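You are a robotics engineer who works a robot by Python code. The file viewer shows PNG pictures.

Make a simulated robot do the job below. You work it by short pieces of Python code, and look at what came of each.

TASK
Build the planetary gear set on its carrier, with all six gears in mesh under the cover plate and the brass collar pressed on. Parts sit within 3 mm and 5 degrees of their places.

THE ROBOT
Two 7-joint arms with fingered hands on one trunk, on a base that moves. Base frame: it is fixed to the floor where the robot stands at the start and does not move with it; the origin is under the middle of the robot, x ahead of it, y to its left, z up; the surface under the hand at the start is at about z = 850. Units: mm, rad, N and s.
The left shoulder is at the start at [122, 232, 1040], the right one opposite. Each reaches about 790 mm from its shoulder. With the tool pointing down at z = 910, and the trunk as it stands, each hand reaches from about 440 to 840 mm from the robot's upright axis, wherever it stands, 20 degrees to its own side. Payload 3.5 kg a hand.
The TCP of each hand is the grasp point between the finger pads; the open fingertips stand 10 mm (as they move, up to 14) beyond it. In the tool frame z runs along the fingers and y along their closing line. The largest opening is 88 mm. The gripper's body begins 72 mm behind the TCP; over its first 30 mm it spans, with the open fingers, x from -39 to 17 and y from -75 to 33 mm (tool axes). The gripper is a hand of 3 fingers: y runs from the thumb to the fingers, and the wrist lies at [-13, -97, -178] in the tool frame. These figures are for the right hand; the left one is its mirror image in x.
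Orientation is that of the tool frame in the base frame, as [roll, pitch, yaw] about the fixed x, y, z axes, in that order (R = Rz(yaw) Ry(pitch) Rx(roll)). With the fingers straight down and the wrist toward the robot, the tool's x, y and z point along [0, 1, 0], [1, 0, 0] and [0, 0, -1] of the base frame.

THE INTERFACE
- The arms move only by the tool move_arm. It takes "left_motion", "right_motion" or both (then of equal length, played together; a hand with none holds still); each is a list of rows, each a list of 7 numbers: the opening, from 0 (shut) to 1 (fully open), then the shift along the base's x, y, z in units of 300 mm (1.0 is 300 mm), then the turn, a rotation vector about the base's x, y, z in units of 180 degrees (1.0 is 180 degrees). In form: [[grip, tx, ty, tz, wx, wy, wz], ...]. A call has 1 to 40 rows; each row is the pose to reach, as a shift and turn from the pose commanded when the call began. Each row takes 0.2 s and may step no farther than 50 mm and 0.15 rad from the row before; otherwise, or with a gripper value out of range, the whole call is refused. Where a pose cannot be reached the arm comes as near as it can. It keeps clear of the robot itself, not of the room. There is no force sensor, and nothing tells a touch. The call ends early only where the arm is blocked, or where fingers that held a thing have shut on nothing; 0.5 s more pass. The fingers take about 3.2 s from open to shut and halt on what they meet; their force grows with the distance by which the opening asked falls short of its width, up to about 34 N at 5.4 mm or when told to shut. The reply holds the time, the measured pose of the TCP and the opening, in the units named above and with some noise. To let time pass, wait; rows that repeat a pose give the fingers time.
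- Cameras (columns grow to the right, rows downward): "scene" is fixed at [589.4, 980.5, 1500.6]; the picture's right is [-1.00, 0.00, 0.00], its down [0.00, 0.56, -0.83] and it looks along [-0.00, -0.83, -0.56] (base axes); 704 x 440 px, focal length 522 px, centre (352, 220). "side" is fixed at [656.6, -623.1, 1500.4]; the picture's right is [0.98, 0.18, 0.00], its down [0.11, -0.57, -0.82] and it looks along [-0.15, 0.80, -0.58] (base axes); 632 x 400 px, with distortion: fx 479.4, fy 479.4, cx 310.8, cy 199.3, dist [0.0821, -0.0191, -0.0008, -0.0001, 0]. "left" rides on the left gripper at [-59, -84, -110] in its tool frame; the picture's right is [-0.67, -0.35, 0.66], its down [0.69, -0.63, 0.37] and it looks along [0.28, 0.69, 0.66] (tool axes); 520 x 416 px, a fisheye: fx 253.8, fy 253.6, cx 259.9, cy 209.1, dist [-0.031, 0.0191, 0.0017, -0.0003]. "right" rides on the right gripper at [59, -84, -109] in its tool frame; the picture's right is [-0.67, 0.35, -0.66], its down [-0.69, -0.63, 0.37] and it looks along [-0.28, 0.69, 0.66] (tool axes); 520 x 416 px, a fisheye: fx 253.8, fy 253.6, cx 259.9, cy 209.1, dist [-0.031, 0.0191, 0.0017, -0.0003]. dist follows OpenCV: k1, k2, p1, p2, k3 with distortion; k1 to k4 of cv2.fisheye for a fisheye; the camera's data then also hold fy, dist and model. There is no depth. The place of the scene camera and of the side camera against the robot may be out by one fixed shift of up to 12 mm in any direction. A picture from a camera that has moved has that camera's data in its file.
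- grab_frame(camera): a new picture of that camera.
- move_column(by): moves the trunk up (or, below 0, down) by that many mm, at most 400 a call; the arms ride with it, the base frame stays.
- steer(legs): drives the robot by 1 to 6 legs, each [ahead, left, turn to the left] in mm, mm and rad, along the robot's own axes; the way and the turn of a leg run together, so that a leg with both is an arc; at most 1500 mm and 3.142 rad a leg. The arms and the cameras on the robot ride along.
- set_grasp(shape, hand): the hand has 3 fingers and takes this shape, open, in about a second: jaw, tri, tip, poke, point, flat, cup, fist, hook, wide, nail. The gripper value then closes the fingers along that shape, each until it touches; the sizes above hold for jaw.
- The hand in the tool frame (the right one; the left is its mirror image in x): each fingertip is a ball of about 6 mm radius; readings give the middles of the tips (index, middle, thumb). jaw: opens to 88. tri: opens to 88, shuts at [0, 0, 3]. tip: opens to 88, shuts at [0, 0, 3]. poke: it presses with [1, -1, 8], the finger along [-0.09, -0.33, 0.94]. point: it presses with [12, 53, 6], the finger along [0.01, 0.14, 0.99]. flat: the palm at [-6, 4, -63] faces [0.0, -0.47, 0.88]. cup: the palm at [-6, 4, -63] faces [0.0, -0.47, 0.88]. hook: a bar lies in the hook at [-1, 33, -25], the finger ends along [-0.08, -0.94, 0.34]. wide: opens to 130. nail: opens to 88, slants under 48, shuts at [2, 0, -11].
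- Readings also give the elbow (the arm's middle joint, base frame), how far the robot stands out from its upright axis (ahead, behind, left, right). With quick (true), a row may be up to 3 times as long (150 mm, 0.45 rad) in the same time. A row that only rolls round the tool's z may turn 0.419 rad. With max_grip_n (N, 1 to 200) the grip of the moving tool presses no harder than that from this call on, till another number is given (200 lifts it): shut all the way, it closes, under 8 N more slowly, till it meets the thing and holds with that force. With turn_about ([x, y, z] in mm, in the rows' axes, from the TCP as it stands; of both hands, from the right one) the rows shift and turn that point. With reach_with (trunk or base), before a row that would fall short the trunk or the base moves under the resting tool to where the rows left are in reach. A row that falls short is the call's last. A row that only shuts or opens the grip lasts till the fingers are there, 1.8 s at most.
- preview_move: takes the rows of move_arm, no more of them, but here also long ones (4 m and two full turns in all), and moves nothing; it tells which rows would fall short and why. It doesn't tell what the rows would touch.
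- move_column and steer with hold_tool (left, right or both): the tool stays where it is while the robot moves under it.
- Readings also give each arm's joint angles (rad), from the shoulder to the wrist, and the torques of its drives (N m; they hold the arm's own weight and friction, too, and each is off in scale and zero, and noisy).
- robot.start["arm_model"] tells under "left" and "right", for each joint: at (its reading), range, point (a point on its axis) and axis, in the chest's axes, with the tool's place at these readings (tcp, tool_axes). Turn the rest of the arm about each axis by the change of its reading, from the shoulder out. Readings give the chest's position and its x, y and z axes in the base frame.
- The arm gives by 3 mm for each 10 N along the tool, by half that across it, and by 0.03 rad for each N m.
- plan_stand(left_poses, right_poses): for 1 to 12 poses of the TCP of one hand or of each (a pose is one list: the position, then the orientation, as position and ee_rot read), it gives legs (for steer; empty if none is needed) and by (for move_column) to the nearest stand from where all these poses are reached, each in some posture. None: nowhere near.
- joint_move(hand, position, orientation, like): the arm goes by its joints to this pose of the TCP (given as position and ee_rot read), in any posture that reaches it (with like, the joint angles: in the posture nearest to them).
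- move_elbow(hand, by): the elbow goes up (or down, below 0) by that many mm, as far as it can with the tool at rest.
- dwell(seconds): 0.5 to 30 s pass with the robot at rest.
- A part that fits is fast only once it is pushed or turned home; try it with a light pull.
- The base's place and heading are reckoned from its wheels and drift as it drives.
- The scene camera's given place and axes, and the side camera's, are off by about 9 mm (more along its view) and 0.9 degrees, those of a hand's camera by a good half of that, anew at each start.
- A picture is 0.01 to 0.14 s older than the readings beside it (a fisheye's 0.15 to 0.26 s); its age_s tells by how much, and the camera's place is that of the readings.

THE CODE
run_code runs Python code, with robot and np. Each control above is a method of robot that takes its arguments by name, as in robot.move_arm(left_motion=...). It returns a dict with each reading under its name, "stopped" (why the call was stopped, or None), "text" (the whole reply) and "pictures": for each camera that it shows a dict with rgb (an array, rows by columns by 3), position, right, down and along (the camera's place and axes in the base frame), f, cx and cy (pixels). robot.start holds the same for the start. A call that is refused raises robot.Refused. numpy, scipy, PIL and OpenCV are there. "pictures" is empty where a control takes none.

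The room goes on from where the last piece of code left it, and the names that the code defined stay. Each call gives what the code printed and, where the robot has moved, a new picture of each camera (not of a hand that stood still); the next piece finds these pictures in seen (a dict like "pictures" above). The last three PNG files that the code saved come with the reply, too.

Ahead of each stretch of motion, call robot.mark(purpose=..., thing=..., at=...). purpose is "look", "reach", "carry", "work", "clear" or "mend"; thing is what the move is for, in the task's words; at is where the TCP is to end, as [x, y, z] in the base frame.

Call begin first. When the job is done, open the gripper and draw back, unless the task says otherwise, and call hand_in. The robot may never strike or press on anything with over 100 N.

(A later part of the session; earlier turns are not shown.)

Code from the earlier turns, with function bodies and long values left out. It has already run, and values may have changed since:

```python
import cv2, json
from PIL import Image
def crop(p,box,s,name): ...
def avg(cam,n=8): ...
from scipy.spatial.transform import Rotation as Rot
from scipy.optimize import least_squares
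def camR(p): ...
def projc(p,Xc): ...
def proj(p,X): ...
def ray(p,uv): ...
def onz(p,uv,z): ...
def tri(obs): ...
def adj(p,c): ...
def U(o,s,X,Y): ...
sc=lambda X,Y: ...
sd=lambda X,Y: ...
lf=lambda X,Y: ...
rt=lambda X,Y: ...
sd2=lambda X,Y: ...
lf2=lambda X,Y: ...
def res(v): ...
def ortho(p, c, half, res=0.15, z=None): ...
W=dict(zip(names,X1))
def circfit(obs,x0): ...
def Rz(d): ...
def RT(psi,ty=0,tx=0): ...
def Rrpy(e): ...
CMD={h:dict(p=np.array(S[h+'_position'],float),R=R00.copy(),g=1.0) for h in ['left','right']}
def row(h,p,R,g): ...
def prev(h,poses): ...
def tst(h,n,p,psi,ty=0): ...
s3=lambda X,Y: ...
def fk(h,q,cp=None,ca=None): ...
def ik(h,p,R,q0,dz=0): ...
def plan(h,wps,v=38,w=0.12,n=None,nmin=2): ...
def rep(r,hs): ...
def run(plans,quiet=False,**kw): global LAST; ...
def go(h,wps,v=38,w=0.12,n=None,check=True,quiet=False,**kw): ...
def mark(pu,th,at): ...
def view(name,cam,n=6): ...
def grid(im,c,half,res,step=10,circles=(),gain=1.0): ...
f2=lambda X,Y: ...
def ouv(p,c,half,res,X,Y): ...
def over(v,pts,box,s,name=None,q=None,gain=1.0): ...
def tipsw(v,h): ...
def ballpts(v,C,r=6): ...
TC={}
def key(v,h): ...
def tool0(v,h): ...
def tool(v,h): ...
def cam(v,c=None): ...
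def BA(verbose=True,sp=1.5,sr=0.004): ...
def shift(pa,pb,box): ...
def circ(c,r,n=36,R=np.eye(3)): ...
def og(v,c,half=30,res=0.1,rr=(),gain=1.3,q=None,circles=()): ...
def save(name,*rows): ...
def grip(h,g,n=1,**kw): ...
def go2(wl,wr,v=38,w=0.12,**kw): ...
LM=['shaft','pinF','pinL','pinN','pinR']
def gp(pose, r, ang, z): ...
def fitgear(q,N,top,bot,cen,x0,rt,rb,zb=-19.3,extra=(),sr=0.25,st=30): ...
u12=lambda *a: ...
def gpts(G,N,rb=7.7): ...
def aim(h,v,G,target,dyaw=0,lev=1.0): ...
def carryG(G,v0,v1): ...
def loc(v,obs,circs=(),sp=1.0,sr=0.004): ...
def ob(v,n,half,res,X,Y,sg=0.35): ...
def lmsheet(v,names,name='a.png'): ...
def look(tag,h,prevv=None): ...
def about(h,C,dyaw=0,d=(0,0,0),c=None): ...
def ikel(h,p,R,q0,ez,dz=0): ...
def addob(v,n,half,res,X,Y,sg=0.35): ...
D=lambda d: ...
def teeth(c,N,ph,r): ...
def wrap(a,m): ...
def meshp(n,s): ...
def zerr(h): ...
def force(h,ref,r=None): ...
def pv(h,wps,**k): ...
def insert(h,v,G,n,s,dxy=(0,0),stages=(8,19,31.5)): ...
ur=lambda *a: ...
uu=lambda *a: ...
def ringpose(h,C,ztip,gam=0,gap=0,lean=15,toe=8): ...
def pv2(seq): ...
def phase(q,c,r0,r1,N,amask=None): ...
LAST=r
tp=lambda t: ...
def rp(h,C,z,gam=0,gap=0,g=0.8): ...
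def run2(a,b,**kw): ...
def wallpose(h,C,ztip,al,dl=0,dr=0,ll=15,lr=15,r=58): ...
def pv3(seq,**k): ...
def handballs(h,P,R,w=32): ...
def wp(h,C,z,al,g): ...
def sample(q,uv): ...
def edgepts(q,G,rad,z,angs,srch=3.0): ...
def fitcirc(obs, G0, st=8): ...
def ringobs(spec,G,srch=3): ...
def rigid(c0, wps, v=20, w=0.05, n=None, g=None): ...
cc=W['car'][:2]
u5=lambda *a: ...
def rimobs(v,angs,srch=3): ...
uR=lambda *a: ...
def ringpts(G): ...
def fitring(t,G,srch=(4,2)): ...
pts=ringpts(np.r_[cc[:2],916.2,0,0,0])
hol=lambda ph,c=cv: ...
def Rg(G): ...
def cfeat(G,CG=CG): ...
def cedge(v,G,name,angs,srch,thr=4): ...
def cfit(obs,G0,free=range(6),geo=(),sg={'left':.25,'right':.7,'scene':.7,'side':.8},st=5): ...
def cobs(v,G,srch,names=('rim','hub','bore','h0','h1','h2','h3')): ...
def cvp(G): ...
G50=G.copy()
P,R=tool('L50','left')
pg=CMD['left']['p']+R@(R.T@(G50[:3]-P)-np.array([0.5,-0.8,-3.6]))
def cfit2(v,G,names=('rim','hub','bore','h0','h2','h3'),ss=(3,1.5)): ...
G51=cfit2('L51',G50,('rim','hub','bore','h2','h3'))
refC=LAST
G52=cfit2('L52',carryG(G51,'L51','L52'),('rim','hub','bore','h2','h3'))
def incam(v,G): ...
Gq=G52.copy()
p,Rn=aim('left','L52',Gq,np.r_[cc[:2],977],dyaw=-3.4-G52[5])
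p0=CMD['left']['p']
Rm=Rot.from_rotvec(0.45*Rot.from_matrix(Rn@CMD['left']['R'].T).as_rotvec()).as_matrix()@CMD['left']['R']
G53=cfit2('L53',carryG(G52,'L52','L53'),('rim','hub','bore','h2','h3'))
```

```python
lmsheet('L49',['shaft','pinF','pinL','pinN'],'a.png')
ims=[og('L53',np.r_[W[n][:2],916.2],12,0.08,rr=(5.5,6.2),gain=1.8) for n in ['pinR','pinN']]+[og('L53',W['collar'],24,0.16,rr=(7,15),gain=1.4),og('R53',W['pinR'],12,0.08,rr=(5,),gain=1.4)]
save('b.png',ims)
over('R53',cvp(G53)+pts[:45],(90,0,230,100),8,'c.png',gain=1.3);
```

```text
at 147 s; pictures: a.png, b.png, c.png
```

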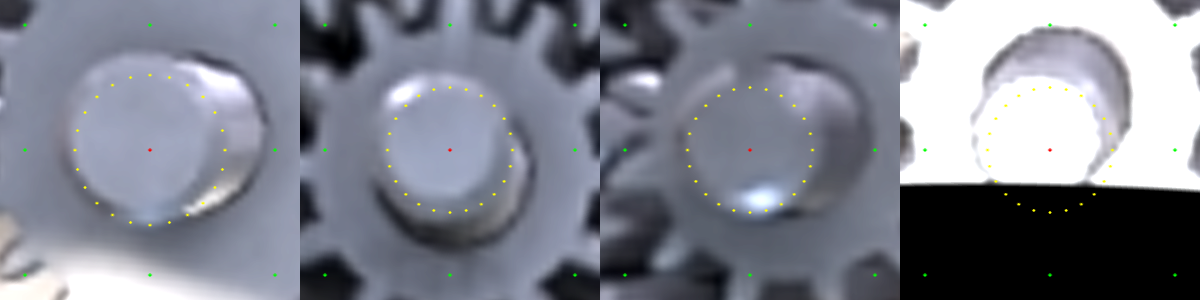

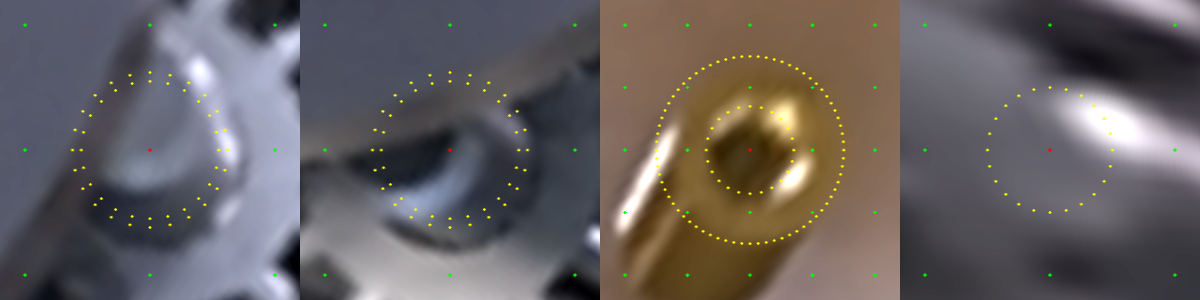

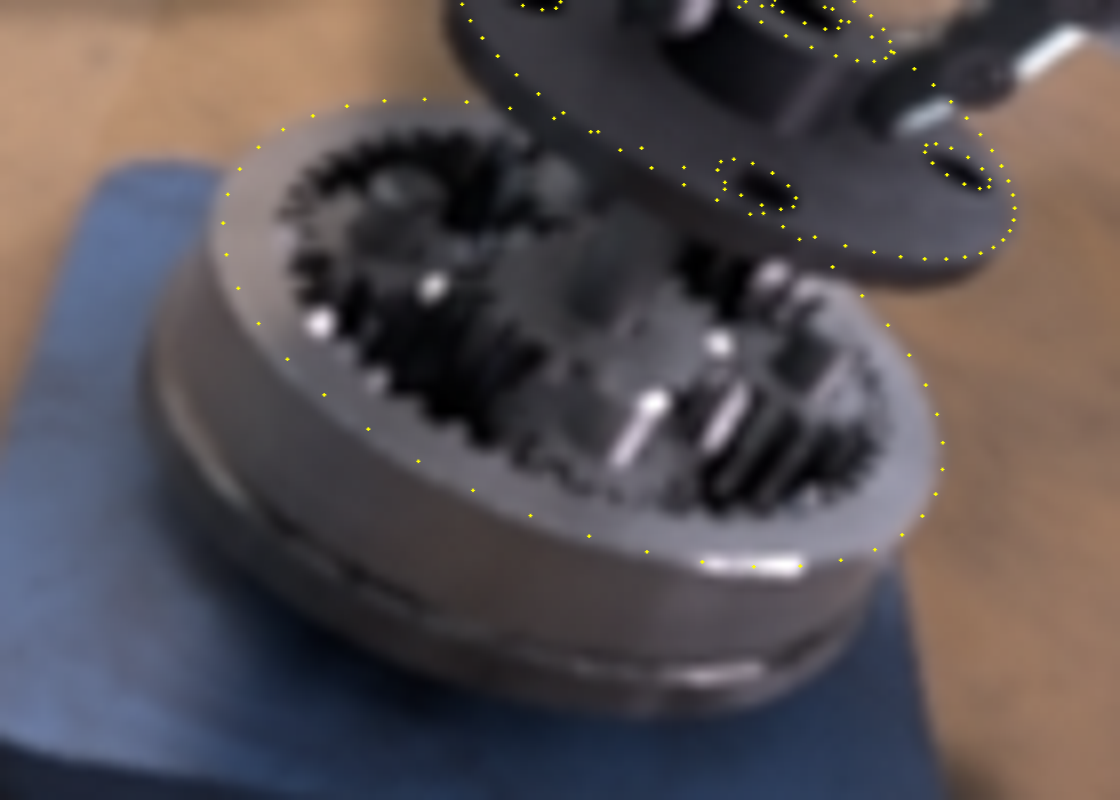

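```python
o=[ob('L49','shaft',12,.08,139,140),ob('L49','pinF',12,.08,137,143),ob('L49','pinL',12,.08,138,142),ob('L49','pinN',12,.08,142,146)]
loc('L49',o)
Gr=np.r_[cc[:2],916.2,0,0,0]
E=np.array([onz(cam('L49'),u,916.0)[:2] for u in edgepts(cam('L49'),Gr,64.7,0,list(range(-100,40,4))+list(range(62,128,4)),2.5)])
s=least_squares(lambda x:np.linalg.norm(E-x[:2],axis=1)-x[2],np.r_[cc[:2],64.5],loss='cauchy',f_scale=.3);print('ring',s.x);ringc=s.x
o53=[ob('L53',np.r_[W['pinR'][:2],916.2],12,.08,164,170,.7),ob('L53',np.r_[W['pinN'][:2],916.2],12,.08,160,171,.7),ob('L53','collar',24,.16,152,153,.6)]
def ringcs(v,angs,srch=3): 
    Gr=np.r_[ringc[:2],916.0,0,0,0];return [(Gr[:3],ringc[2]-.15,u,.7) for u in edgepts(cam(v),Gr,ringc[2],0,angs,srch)]
loc('L53',o53,sp=1.5)
for it in range(2):
    rc=ringcs('L53',list(range(130,180,5))+list(range(195,350,5)),1.6);rm=rimobs('L53',range(185,290,5),1.6)
    loc('L53',o53,rc,sp=1.5)
G53=cfit2('L53',G53,('rim','hub','bore','h2','h3'))
for v in ['sc53','sd53']:
    G=G53.copy()
    for s_ in (3,2): G,_=cfit(cobs(v,G,s_,('bore','h0','h1','h2','h3'))+cedge(v,G,'rim',range(190,350,6) if v[1]=='c' else range(20,185,6),s_),G,free=(0,1,5))
im=over('L53',cvp(G53)+circ(np.r_[ringc[:2],916],ringc[2],60)+circ(W['car'],67.65,60),(215,185,425,385),5,gain=1.3)
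for c_,r_,u,_ in rc: cv2.circle(im,(int((u[0]-215)*5),int((u[1]-185)*5)),2,(255,0,0),-1)
Image.fromarray(im).save('a.png')
save('b.png',[over('sd53',cvp(G53),(255,180,320,235),10,gain=1.3),over('sc53',cvp(G53),(370,165,435,220),10,gain=1.3)])
```

```text
loc L49 [-0.71  0.85 -1.04  0.07 -0.1  -0.25] cost 3.4 sd [0.18 0.21 0.5 ]
ring [464.8   96.69  64.12]
loc L53 [ 1.49  0.74  0.15  0.04  0.02 -0.12] cost 1.2 sd [0.48 0.46 0.93]
loc L53 [ 2.31  1.46 -1.81 -0.09 -0.09 -0.23] cost 6.6 sd [0.25 0.24 0.44]
loc L53 [ 2.39  1.55 -2.18 -0.14 -0.11 -0.24] cost 8.8 sd [0.24 0.24 0.43]
cover [466.77  99.92 973.89  -0.2   -0.24  -4.54] {} n 131 med 0.92 sd [0.11 0.1  0.14 0.18 0.15 0.19]
cover [466.85  99.96 973.81  -0.22  -0.16  -4.42] {} n 123 med 0.52 sd [0.1  0.08 0.13 0.18 0.16 0.17]
hub in tool [ 2.44 -1.35 -2.35] axis in tool [1.28 0.44]
cover [465.99 100.01 973.81  -0.22  -0.16  -7.45] {} n 75 med 1.79 sd [0.29 0.29 0.45]
cover [465.58  99.81 973.81  -0.22  -0.16  -7.82] {} n 64 med 1.22 sd [0.3  0.29 0.41]
cover [465.25 101.39 973.81  -0.22  -0.16  -5.09] {} n 83 med 0.75 sd [0.24 0.22 0.45]
cover [465.05 101.6  973.81  -0.22  -0.16  -5.22] {} n 98 med 0.74 sd [0.19 0.19 0.35]
at 147 s; pictures: a.png, b.png
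```

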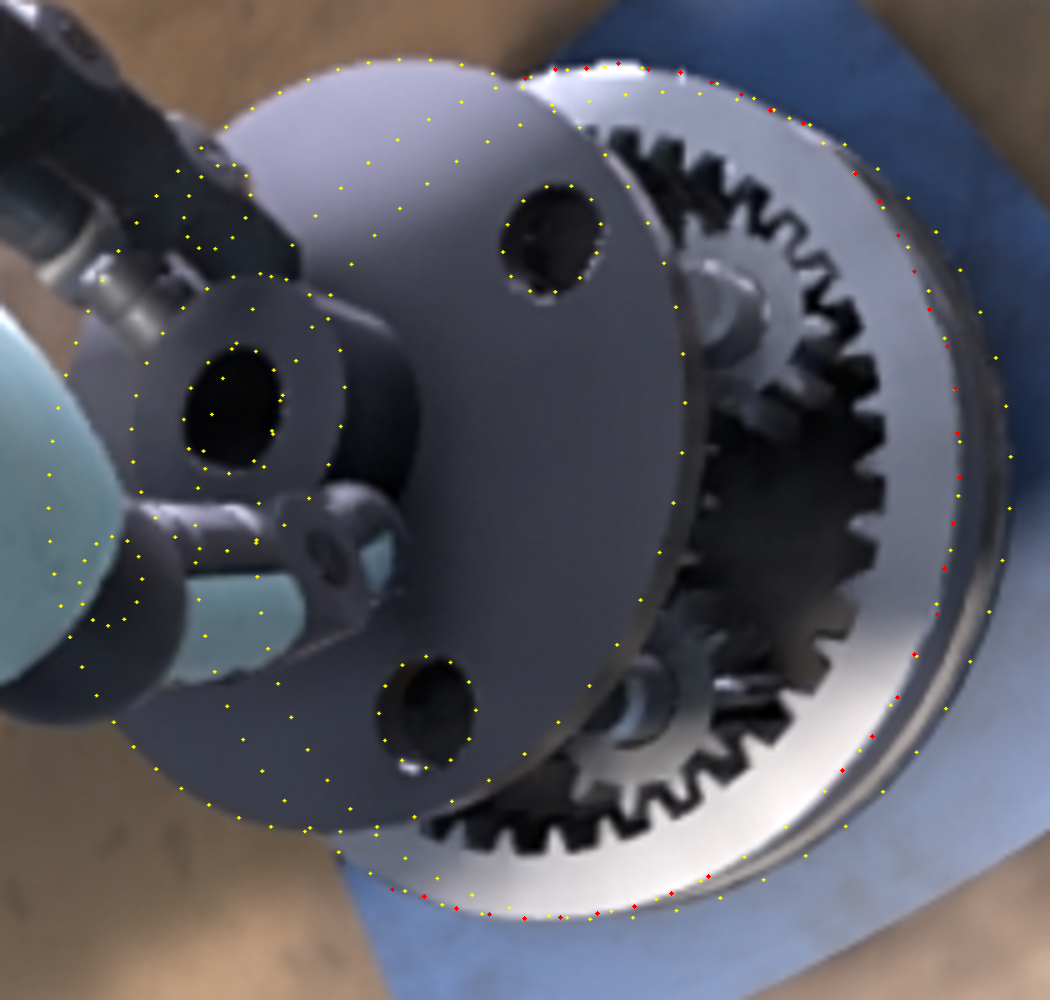

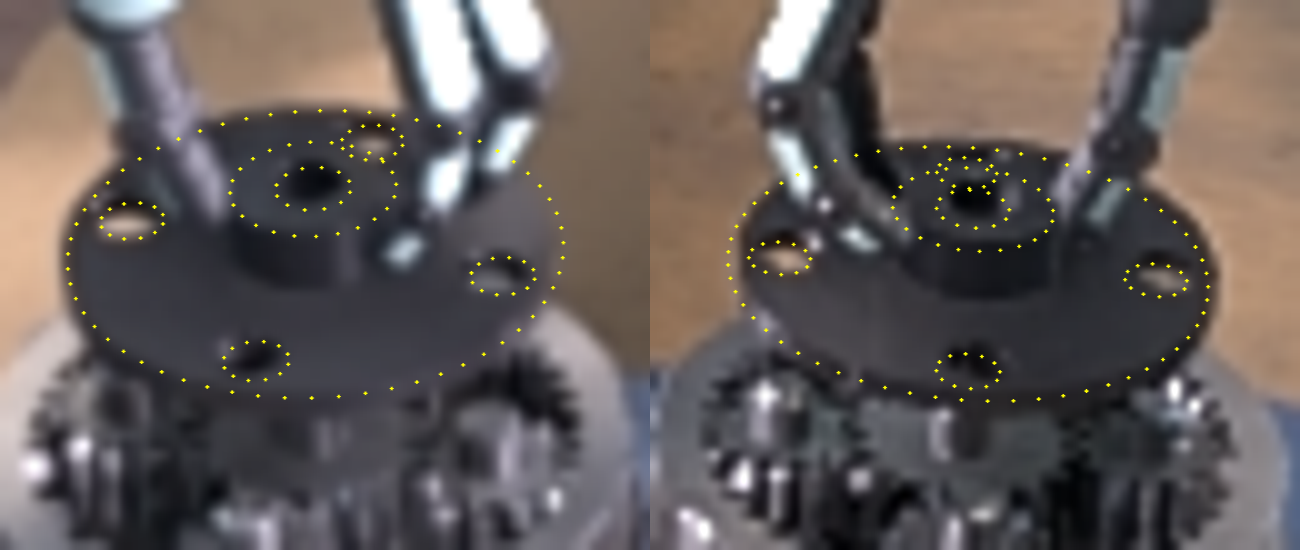

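```python
def fc(v,c,r,angs,srch=3,fixr=False):
    G=np.r_[c,0,0,0];q=cam(v)
    E=np.array([onz(q,u,c[2])[:2] for u in edgepts(q,G,r,0,angs,srch)])
    s=least_squares(lambda x:np.r_[np.linalg.norm(E-x[:2],axis=1)-x[2],(x[1]-c[1])*.05],np.r_[c[:2],r],loss='cauchy',f_scale=.5);return s.x,len(E)
for v in ['sc50','sd50']:
    far=range(180,356,4) if v[1]=='c' else range(10,200,4)
    print(v,'ring',fc(v,np.r_[cc[:2],916],64.7,far))
for v in ['sc53','sd53']:
    far=list(range(170,225,3))+list(range(245,285,3))+list(range(330,360,3)) if v[1]=='c' else list(range(0,45,3))+list(range(85,125,3))+list(range(160,205,3))
    for z in (960,961,962): print(v,'cover',z,fc(v,np.r_[465.5,99.2,z],48,far))
save('a.png',[og(v,W['shaft']-[0,0,1],16,0.08,rr=(7,),gain=1.4) for v in ('sc50','sd50','R50')],[og(v,np.r_[465.5,99.2,975.3],16,0.08,rr=(7.2,15.9),gain=2.4) for v in ('sc53','sd53','L53')])
save('b.png',[og(v,np.r_[465.5,99.2,961.3],56,0.2,rr=(47.9,),circles=hol(-4.4,[465.5,99.2]),gain=1.8) for v in ('sc53','sd53')],[og(v,np.r_[ringc[:2],916],70,0.25,rr=(64.7,),gain=1.3) for v in ('sc50','sd50')])
```

```text
sc50 ring (array([463.31,  96.46,  65.35]), 39)
sd50 ring (array([463.73,  97.41,  64.64]), 48)
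sc53 cover 960 (array([464.55,  96.76,  47.89]), 37)
sc53 cover 961 (array([464.68,  97.73,  47.79]), 43)
sc53 cover 962 (array([464.86,  99.26,  47.66]), 41)
sd53 cover 960 (array([464.76, 101.38,  47.49]), 32)
sd53 cover 961 (array([465.1 , 100.09,  47.33]), 33)
sd53 cover 962 (array([465.4 ,  98.81,  47.21]), 31)
at 147 s; pictures: a.png, b.png
```

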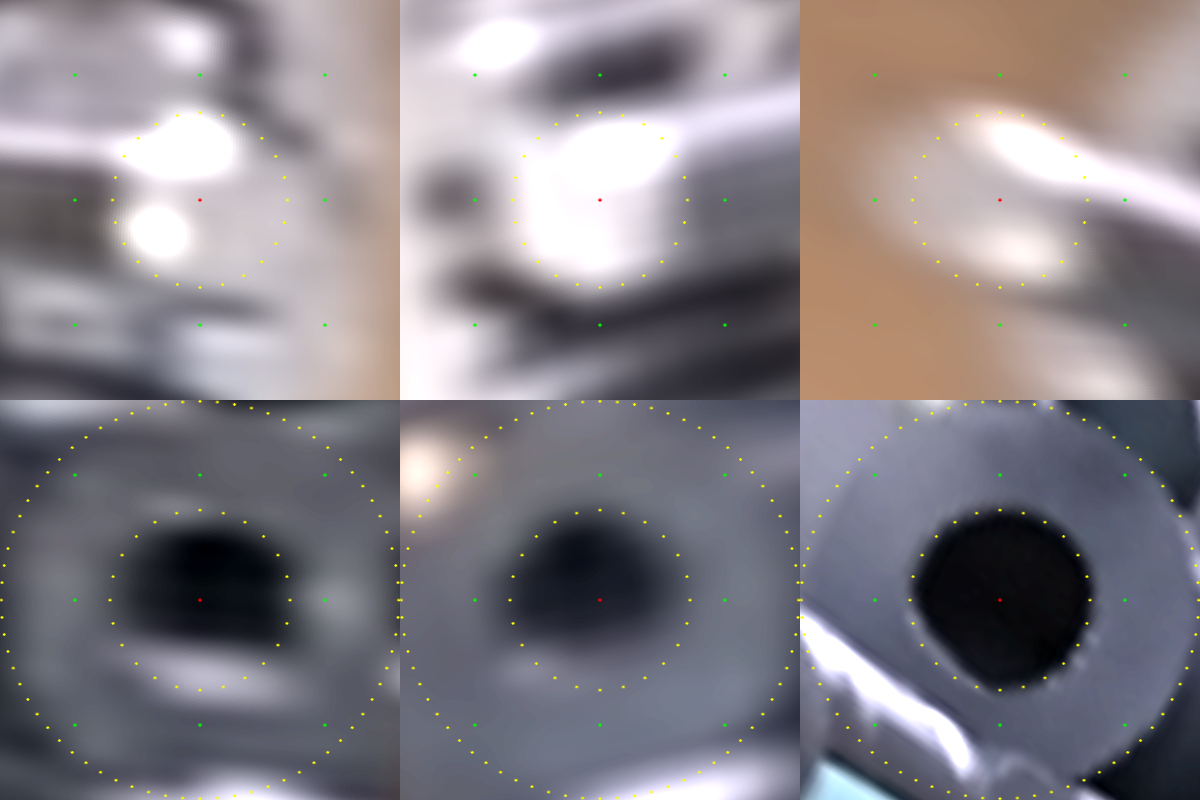

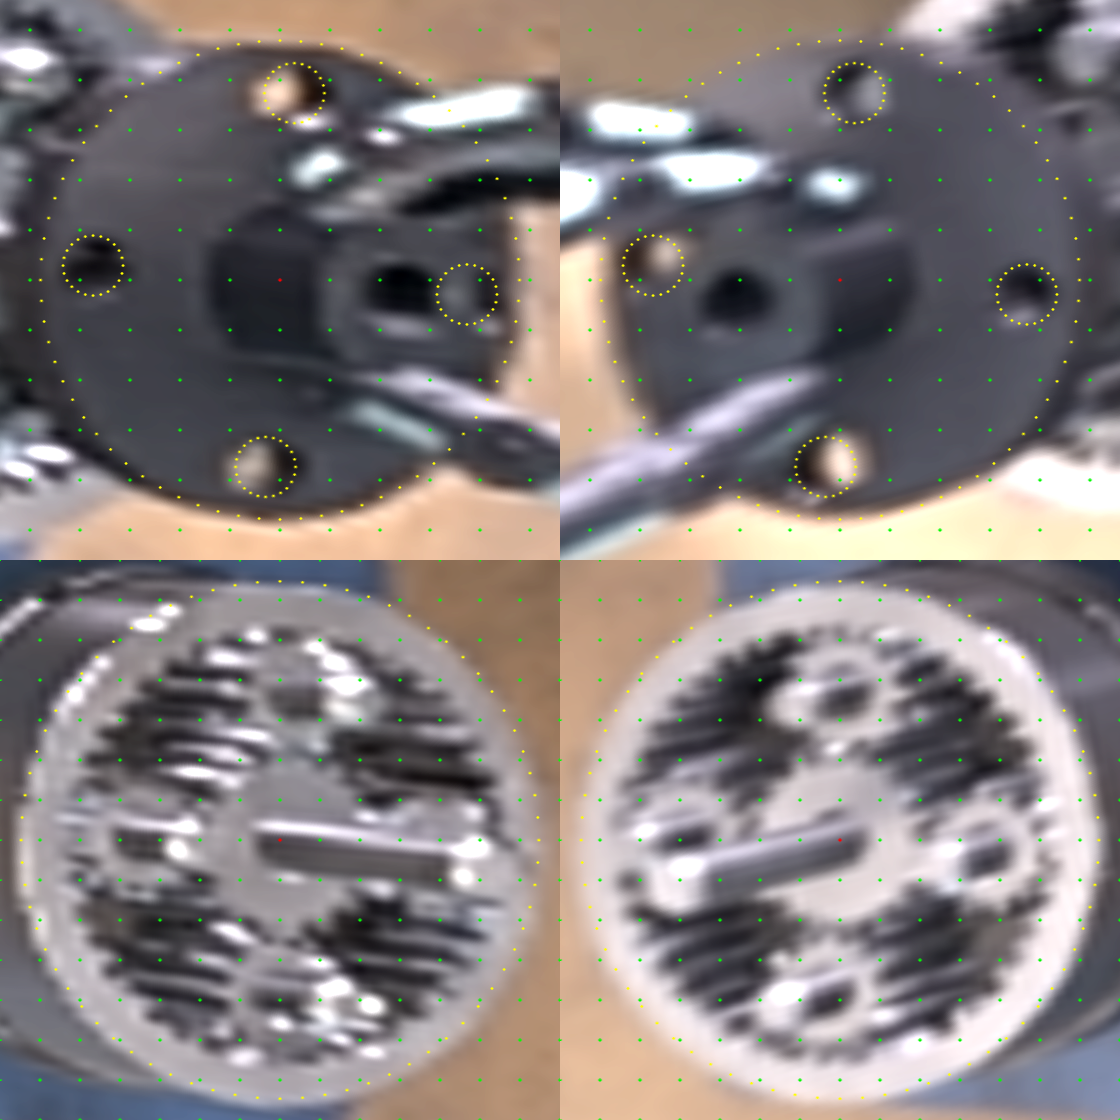

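```python
d=np.array([465.8,99.0,975.3])-G53[:3];TC[key('L53','left')][:3]+=d;G53[:3]+=d
p,Rn=aim('left','L53',G53,np.r_[cc[:2],969.3],dyaw=1.0);print(p-CMD['left']['p'])
ref53=LAST
go('left',[(p,Rn,None)],v=4)
look(54,'left','L53');print('F',force('left',ref53))
def cstate(t,G,names=('rim','hub','bore','h2','h3')):
    v='L%d'%t
    for s_ in (3,1.6):
        rc=ringcs(v,list(range(130,180,5))+list(range(195,350,5)),s_)
        loc(v,[],[(c,64.5,u,s) for c,r,u,s in rc],sp=1.5)
    G=cfit2(v,carryG(G,'L%d'%(t-1),v),names)
    out=[]
    for w in ['sc%d'%t,'sd%d'%t]:
        far=list(range(170,225,3))+list(range(245,285,3))+list(range(330,360,3)) if w[1]=='c' else list(range(0,45,3))+list(range(85,125,3))+list(range(160,205,3))
        out.append(fc(w,G[:3]+[0,0,-14],47.7,far)[0])
    a,b=out;dz=(b[1]-a[1])/2.9;print('fixed cams',a,b,'->',np.array([(a[0]+b[0])/2+.28*dz,a[1]+1.6*dz,G[2]+dz]))
    over(v,cvp(G)+circ(np.r_[ringc[:2],916],64.6,60)+[W['pinR'],W['pinN']],(215,185,425,385),5,'a.png',gain=1.4)
    save('b.png',[over('sd%d'%t,cvp(G),(250,180,322,255),9,gain=1.3),over('sc%d'%t,cvp(G),(366,165,438,240),9,gain=1.3)])
    return G
G54=cstate(54,G53)
```

```text
[-1.11 -2.7  -6.01]
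left pos [466.0, 93.6, 967.6] err [-0.36 -0.5   2.15] roterr [-0.24 -0.06 -0.31] w 25.8
   tips [[-4.8, 18.7, 3.8], [9.8, 19.0, 3.4], [0.7, -19.6, 1.6]] elbow [367.9, 389.8, 1126.2]
   q [1.967, 1.084, -1.117, 2.297, 2.025, -2.096, 2.335] tau [13.95, 2.19, 3.87, -3.22, -0.92, -0.24, 0.08]
t 148.5 stopped None chest [64.5, 0.9, 1027.9] [1.0, -0.3, 0.002]
F [ 0.17 -0.26 -0.16]
loc L54 [ 0.55  1.49 -0.39  0.04  0.05 -0.  ] cost 5.8 sd [0.27 0.27 0.46]
loc L54 [ 0.56  1.43 -0.3   0.03  0.05 -0.  ] cost 4.5 sd [0.27 0.27 0.47]
cover [465.64  96.05 968.66  -0.18   0.12  -3.87] {} n 137 med 0.77 sd [0.11 0.1  0.14 0.17 0.16 0.16]
cover [465.65  96.07 968.64  -0.2    0.13  -3.81] {} n 128 med 0.45 sd [0.09 0.09 0.13 0.15 0.14 0.17]
hub in tool [ 1.08 -0.9  -1.32] axis in tool [1.55 0.46]
fixed cams [463.71  94.51  47.93] [464.42  96.2   47.66] -> [464.23  95.44 969.22]
at 149 s; pictures: scene, left, side, a.png, b.png
```

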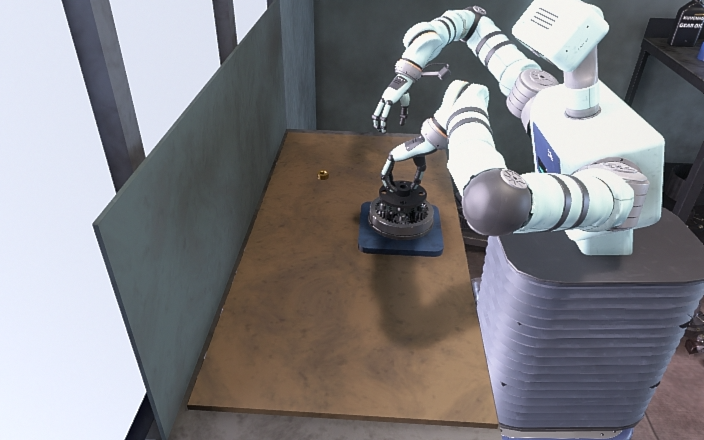

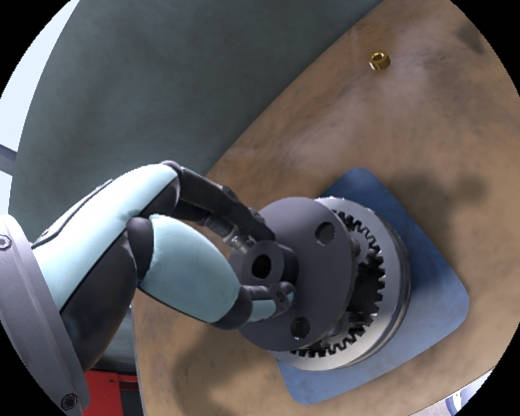

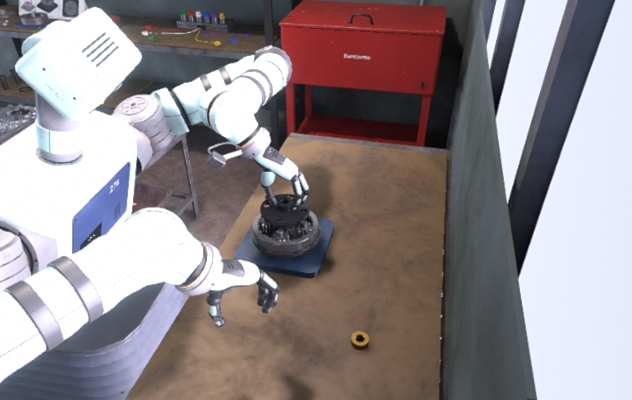

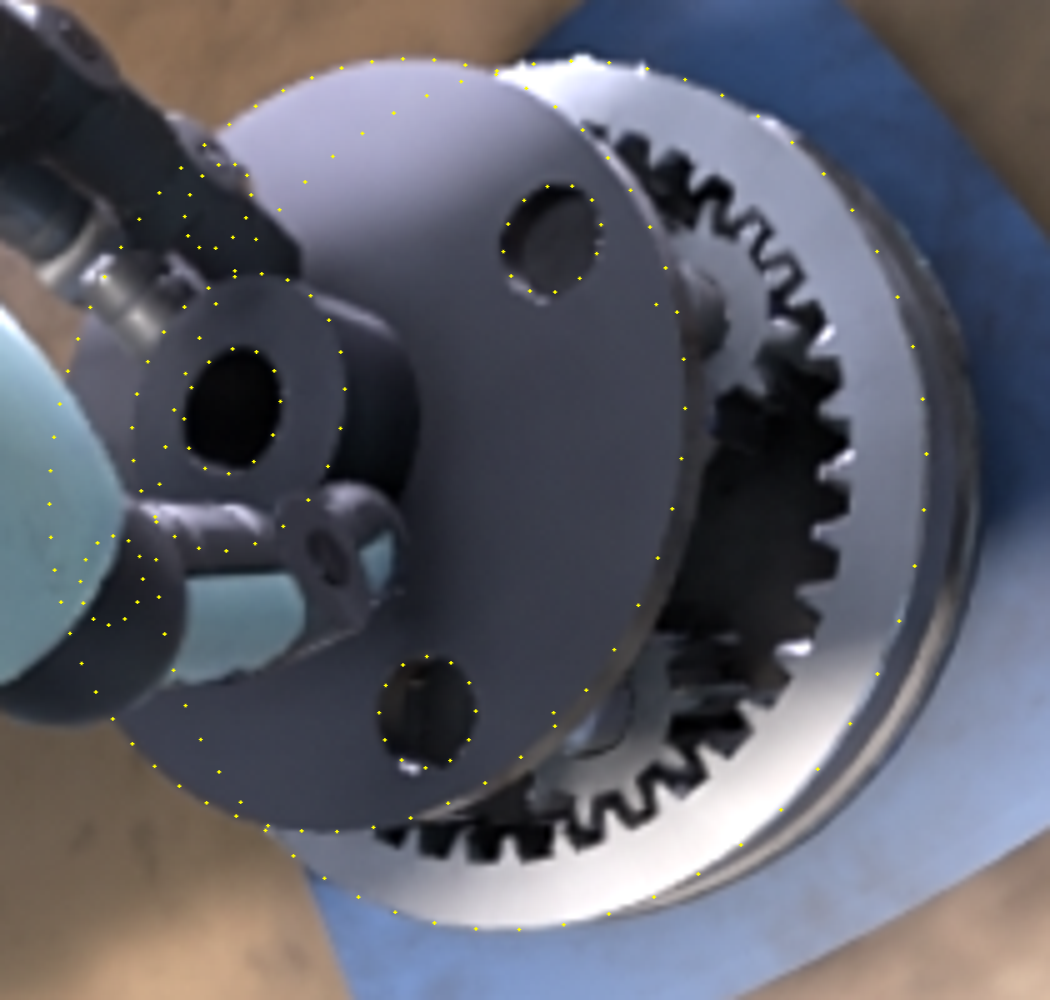

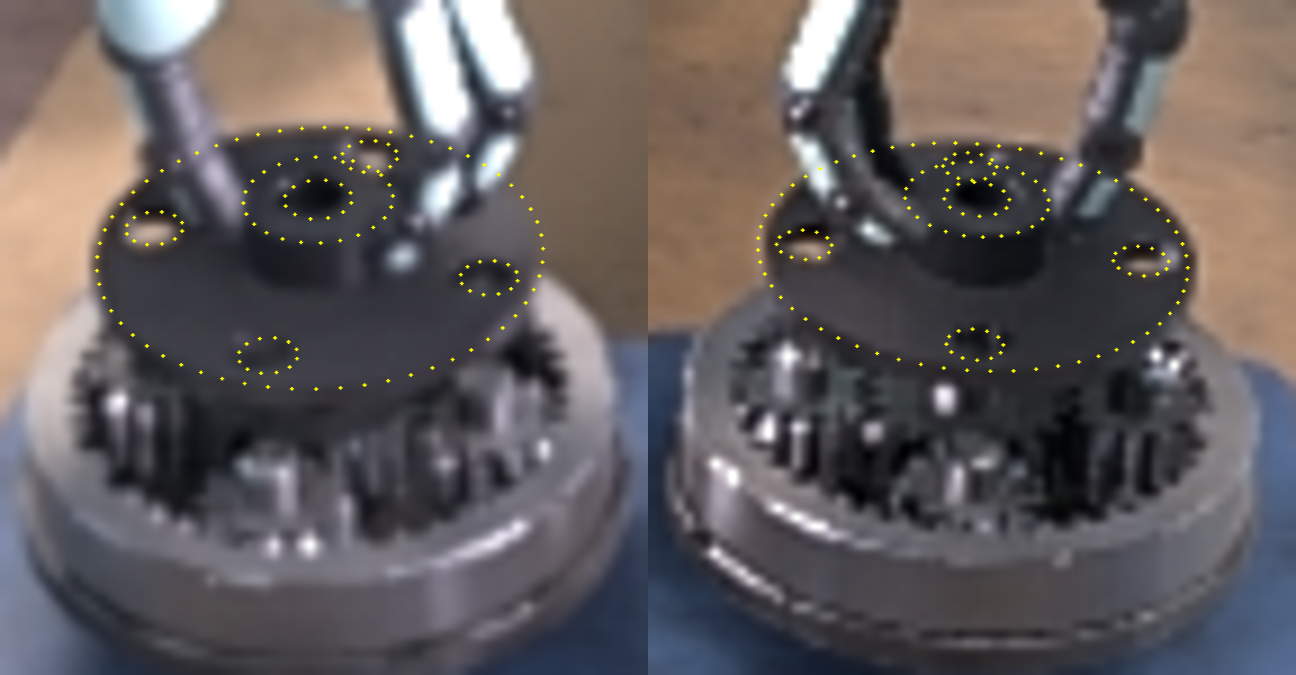

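```python
ref54=LAST;p=CMD['left']['p']+[-0.3,0.6,0]
go('left',[(p+[0,0,-1],Rz(0.3)@CMD['left']['R'],None),(p+[0,0,-10],None,None)],v=3)
look(55,'left','L54');print('F',force('left',ref54))
G55=cstate(55,G54);print(incam('L55',G55))
```

```text
left pos [464.2, 94.2, 956.2] err [-1.86 -0.5   0.75] roterr [ 0.28  0.06 -0.1 ] w 24.8
   tips [[-4.8, 18.7, 3.8], [8.4, 18.5, 3.1], [-0.3, -19.7, 1.8]] elbow [370.4, 387.6, 1115.8]
   q [1.937, 1.072, -1.122, 2.309, 2.005, -2.115, 2.365] tau [14.46, 2.29, 3.83, -2.93, -0.84, -0.23, 0.05]
t 149.9 stopped None chest [63.8, 0.3, 1028.3] [1.0, -0.3, 0.002]
F [ 0.83 -0.48 -0.43]
loc L55 [ 1.49  0.67 -1.62  0.01  0.03 -0.  ] cost 7.1 sd [0.25 0.23 0.45]
loc L55 [ 1.53  0.56 -1.93 -0.02  0.   -0.  ] cost 5.2 sd [0.24 0.23 0.42]
cover [465.15  96.5  958.26  -0.21  -0.27  -2.22] {} n 129 med 0.7 sd [0.11 0.1  0.14 0.16 0.15 0.17]
cover [465.2   96.55 958.16  -0.18  -0.27  -2.15] {} n 126 med 0.58 sd [0.1  0.09 0.13 0.17 0.15 0.15]
hub in tool [ 1.92 -0.49 -3.84] axis in tool [ 2.   -0.01]
fixed cams [463.46  95.75  47.8 ] [464.09  96.14  47.72] -> [463.81  95.96 958.3 ]
(array([  0.97,  32.18, 137.77]), array([-38.84, -19.35, -37.41]))
at 150 s; pictures: scene, left, side, a.png, b.png
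```

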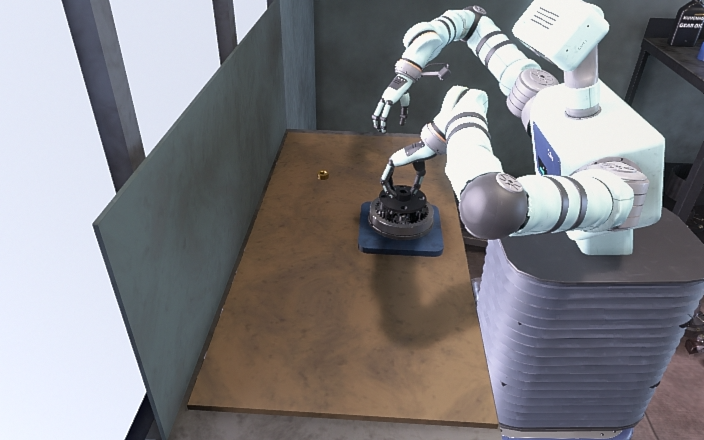

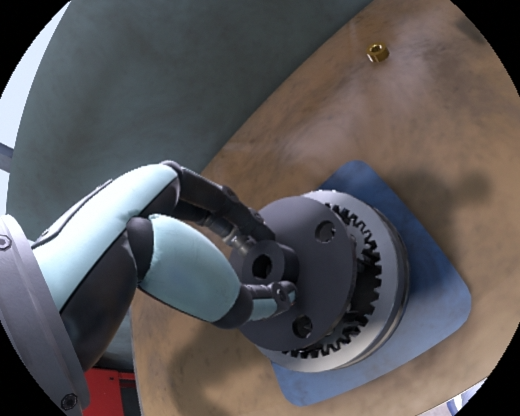

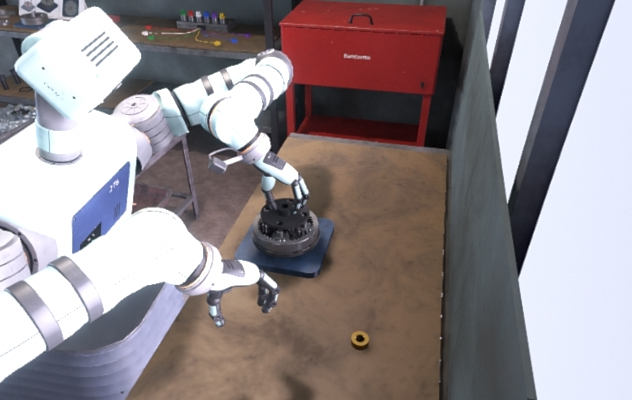

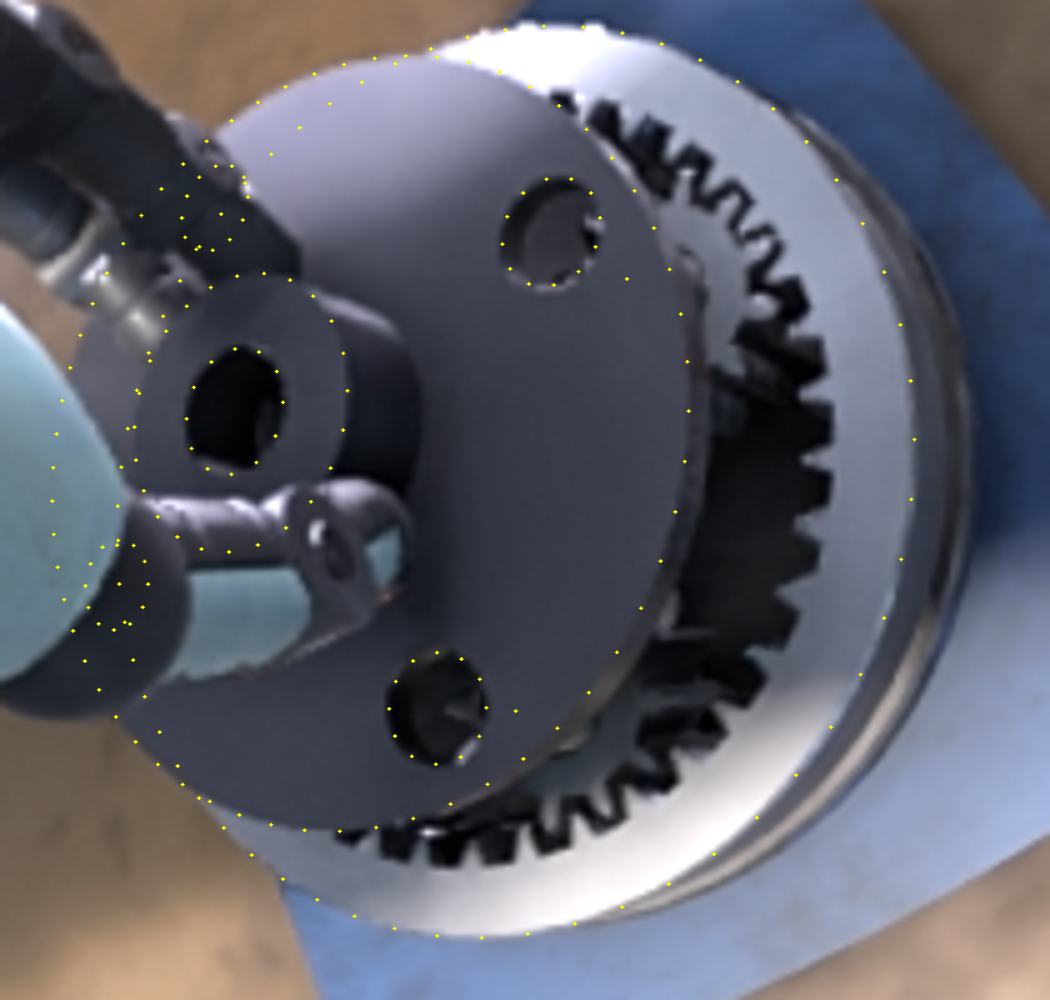

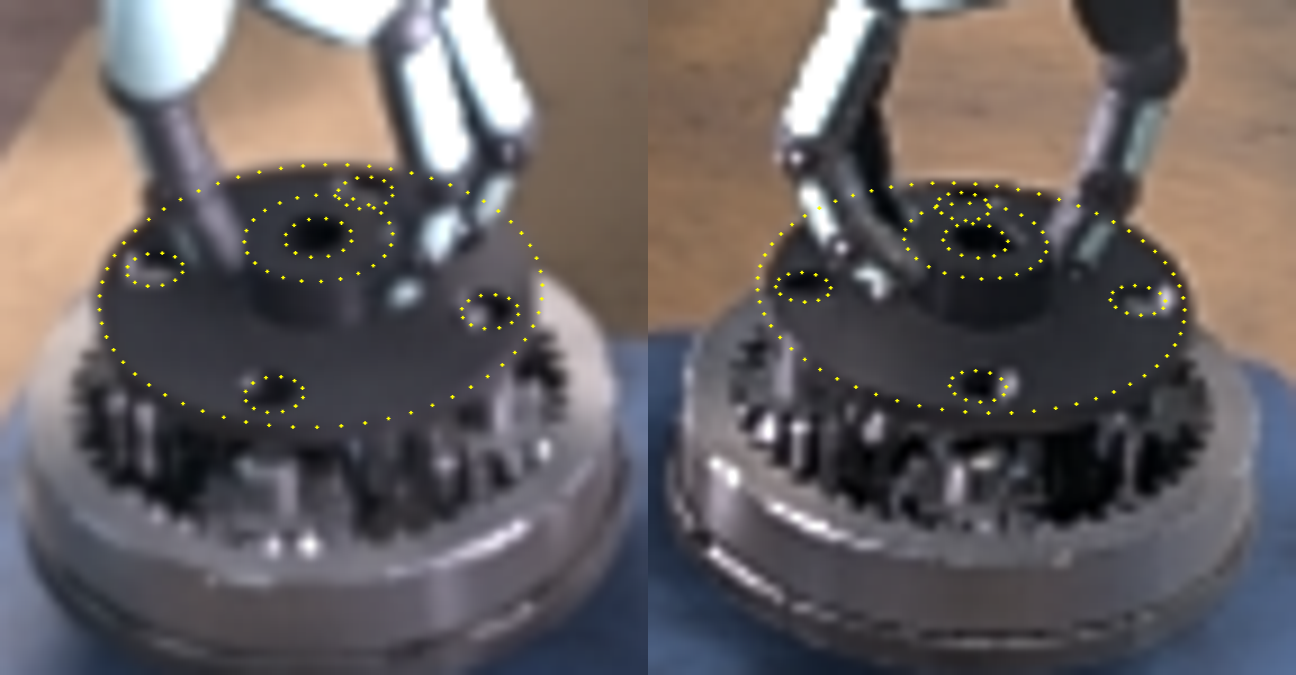

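```python
p=CMD['left']['p']
go('left',[(p+[0,0,-7],Rz(-1.2)@CMD['left']['R'],None),(p+[0,0,-15.5],None,None)],v=4)
look(56,'left','L55');print('F',force('left',ref54))
G56=cstate(56,G55);print(incam('L56',G56))
```

```text
left pos [463.8, 93.9, 942.3] err [-2.26 -0.8   2.35] roterr [-0.01  0.11  0.25] w 25.5
   tips [[-4.8, 18.7, 3.8], [9.7, 19.7, 2.9], [-0.3, -19.7, 1.8]] elbow [373.6, 389.0, 1103.6]
   q [1.892, 1.066, -1.124, 2.327, 1.948, -2.094, 2.351] tau [14.16, 1.95, 3.86, -2.62, -0.9, -0.25, 0.09]
t 151.5 stopped None chest [63.8, 0.3, 1028.2] [1.0, -0.3, 0.002]
F [ 0.55 -0.14 -0.36]
loc L56 [ 1.73  1.41  0.17  0.01  0.06 -0.  ] cost 5.1 sd [0.22 0.2  0.32]
loc L56 [ 1.72  1.44  0.29 -0.    0.03 -0.  ] cost 5.4 sd [0.22 0.2  0.33]
cover [465.69  96.71 944.78   0.17   0.11  -3.5 ] {} n 135 med 1.41 sd [0.11 0.12 0.15 0.22 0.21 0.2 ]
cover [465.85  96.76 944.61   0.26   0.06  -3.56] {} n 118 med 0.62 sd [0.1  0.09 0.14 0.16 0.14 0.18]
hub in tool [ 1.48  0.33 -1.98] axis in tool [1.29 0.24]
fixed cams [463.66  96.35  48.09] [464.32  96.24  48.17] -> [463.98  96.29 944.57]
(array([  0.9,  32.2, 138.1]), array([-38.56, -19.95, -37.39]))
at 152 s; pictures: scene, left, side, a.png, b.png
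```

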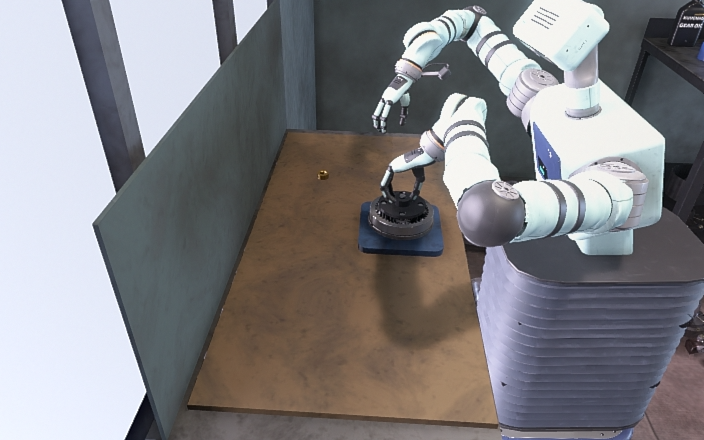

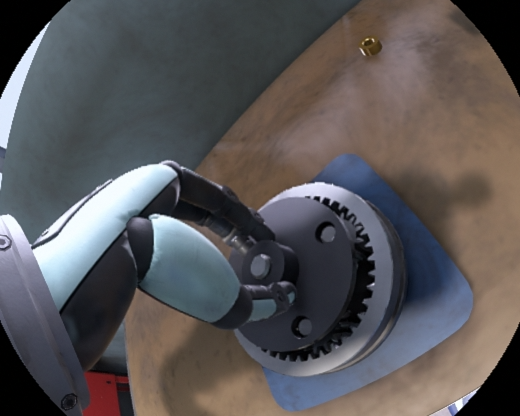

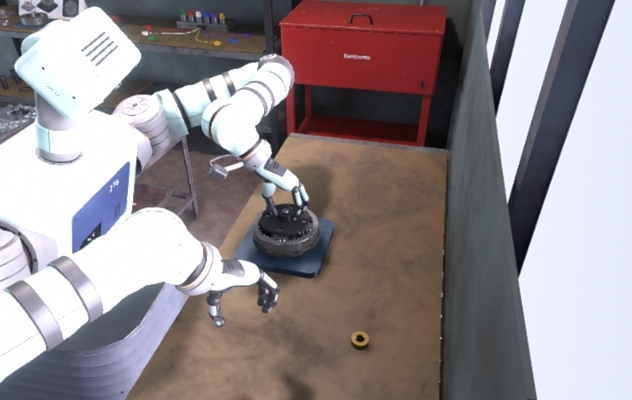

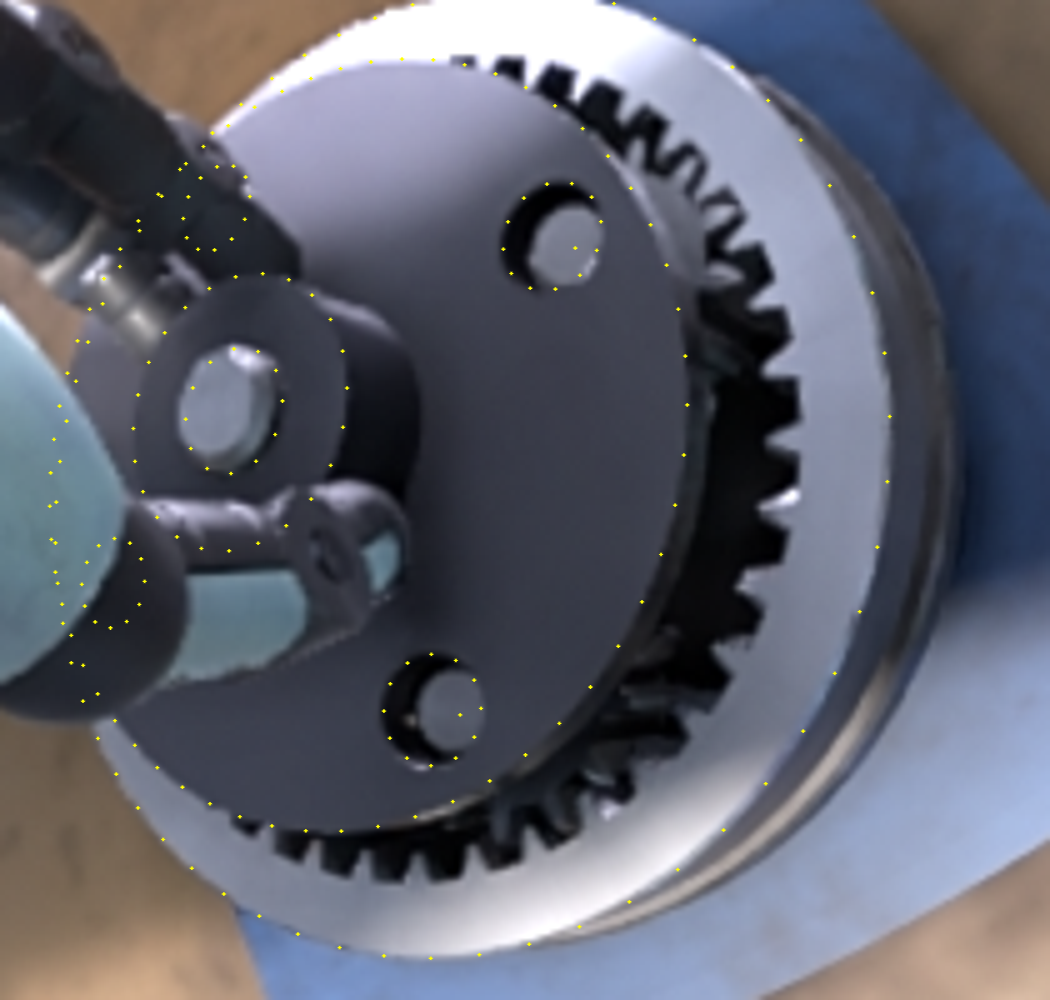

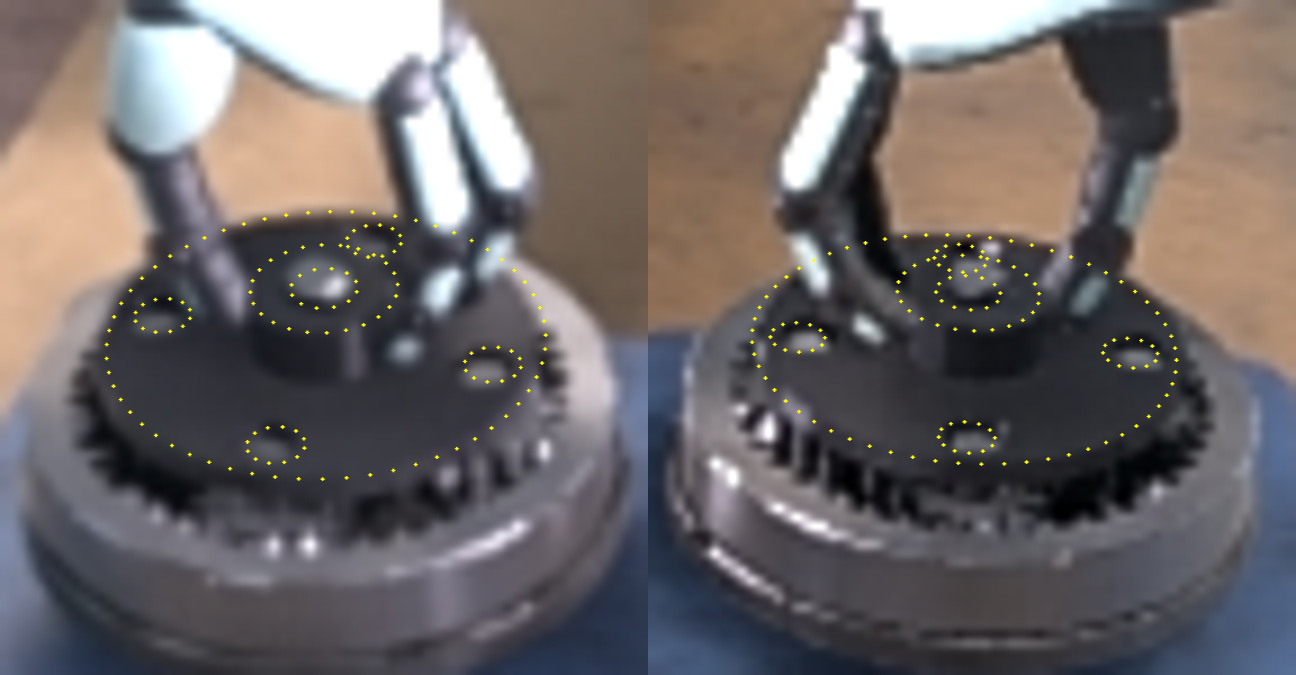

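```python
p=CMD['left']['p'];ref56=LAST
go('left',[(p+[0,0,-11],None,None)],v=4)
look(57,'left','L56');print('F',force('left',ref56))
G57=cstate(57,G56,('rim','hub'));print(incam('L57',G57))
```

```text
left pos [465.5, 94.0, 934.3] err [-0.56 -0.7   5.35] roterr [-0.01 -0.    0.3 ] w 25.8
   tips [[-4.8, 18.7, 3.8], [9.7, 19.7, 2.9], [-0.3, -19.7, 1.8]] elbow [373.8, 391.0, 1098.6]
   q [1.869, 1.063, -1.133, 2.337, 1.916, -2.087, 2.356] tau [12.27, 2.28, 2.84, -1.45, 0.14, -0.05, 0.0]
t 152.8 stopped None chest [63.5, 0.1, 1028.4] [1.0, -0.3, 0.002]
F [ 4.18 -2.56  2.03]
loc L57 [ 0.7   0.85 -0.11  0.07  0.13 -0.  ] cost 15.3 sd [0.21 0.19 0.32]
loc L57 [ 0.53  0.81 -0.06  0.02  0.09 -0.  ] cost 4.3 sd [0.2  0.19 0.31]
Traceback (most recent call last):
  File "code95", line 4, in <module>
    G57=cstate(57,G56,('rim','hub'));print(incam('L57',G57))
  File "code92", line 11, in cstate
    G=cfit2(v,carryG(G,'L%d'%(t-1),v),names)
  File "code86", line 7, in cfit2
    for s_ in ss: G,_=cfit(cobs(v,G,s_,names),G)
                      ~~~~^^^^^^^^^^^^^^^^^^^^^^
  File "code85", line 27, in cfit
    print('cover',G,{k:round(C[k],2) for k in geo},'n',len(obs),'med',np.median(np.abs(s.fun)).round(2),'sd',np.sqrt(np.diag(np.linalg.inv(s.jac.T@s.jac))))
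                                                                                                                             ~~~~~~~~~~~~~^^^^^^^^^^^^^^^
numpy.linalg.LinAlgError: Singular matrix
at 153 s; pictures: scene, left, side
```

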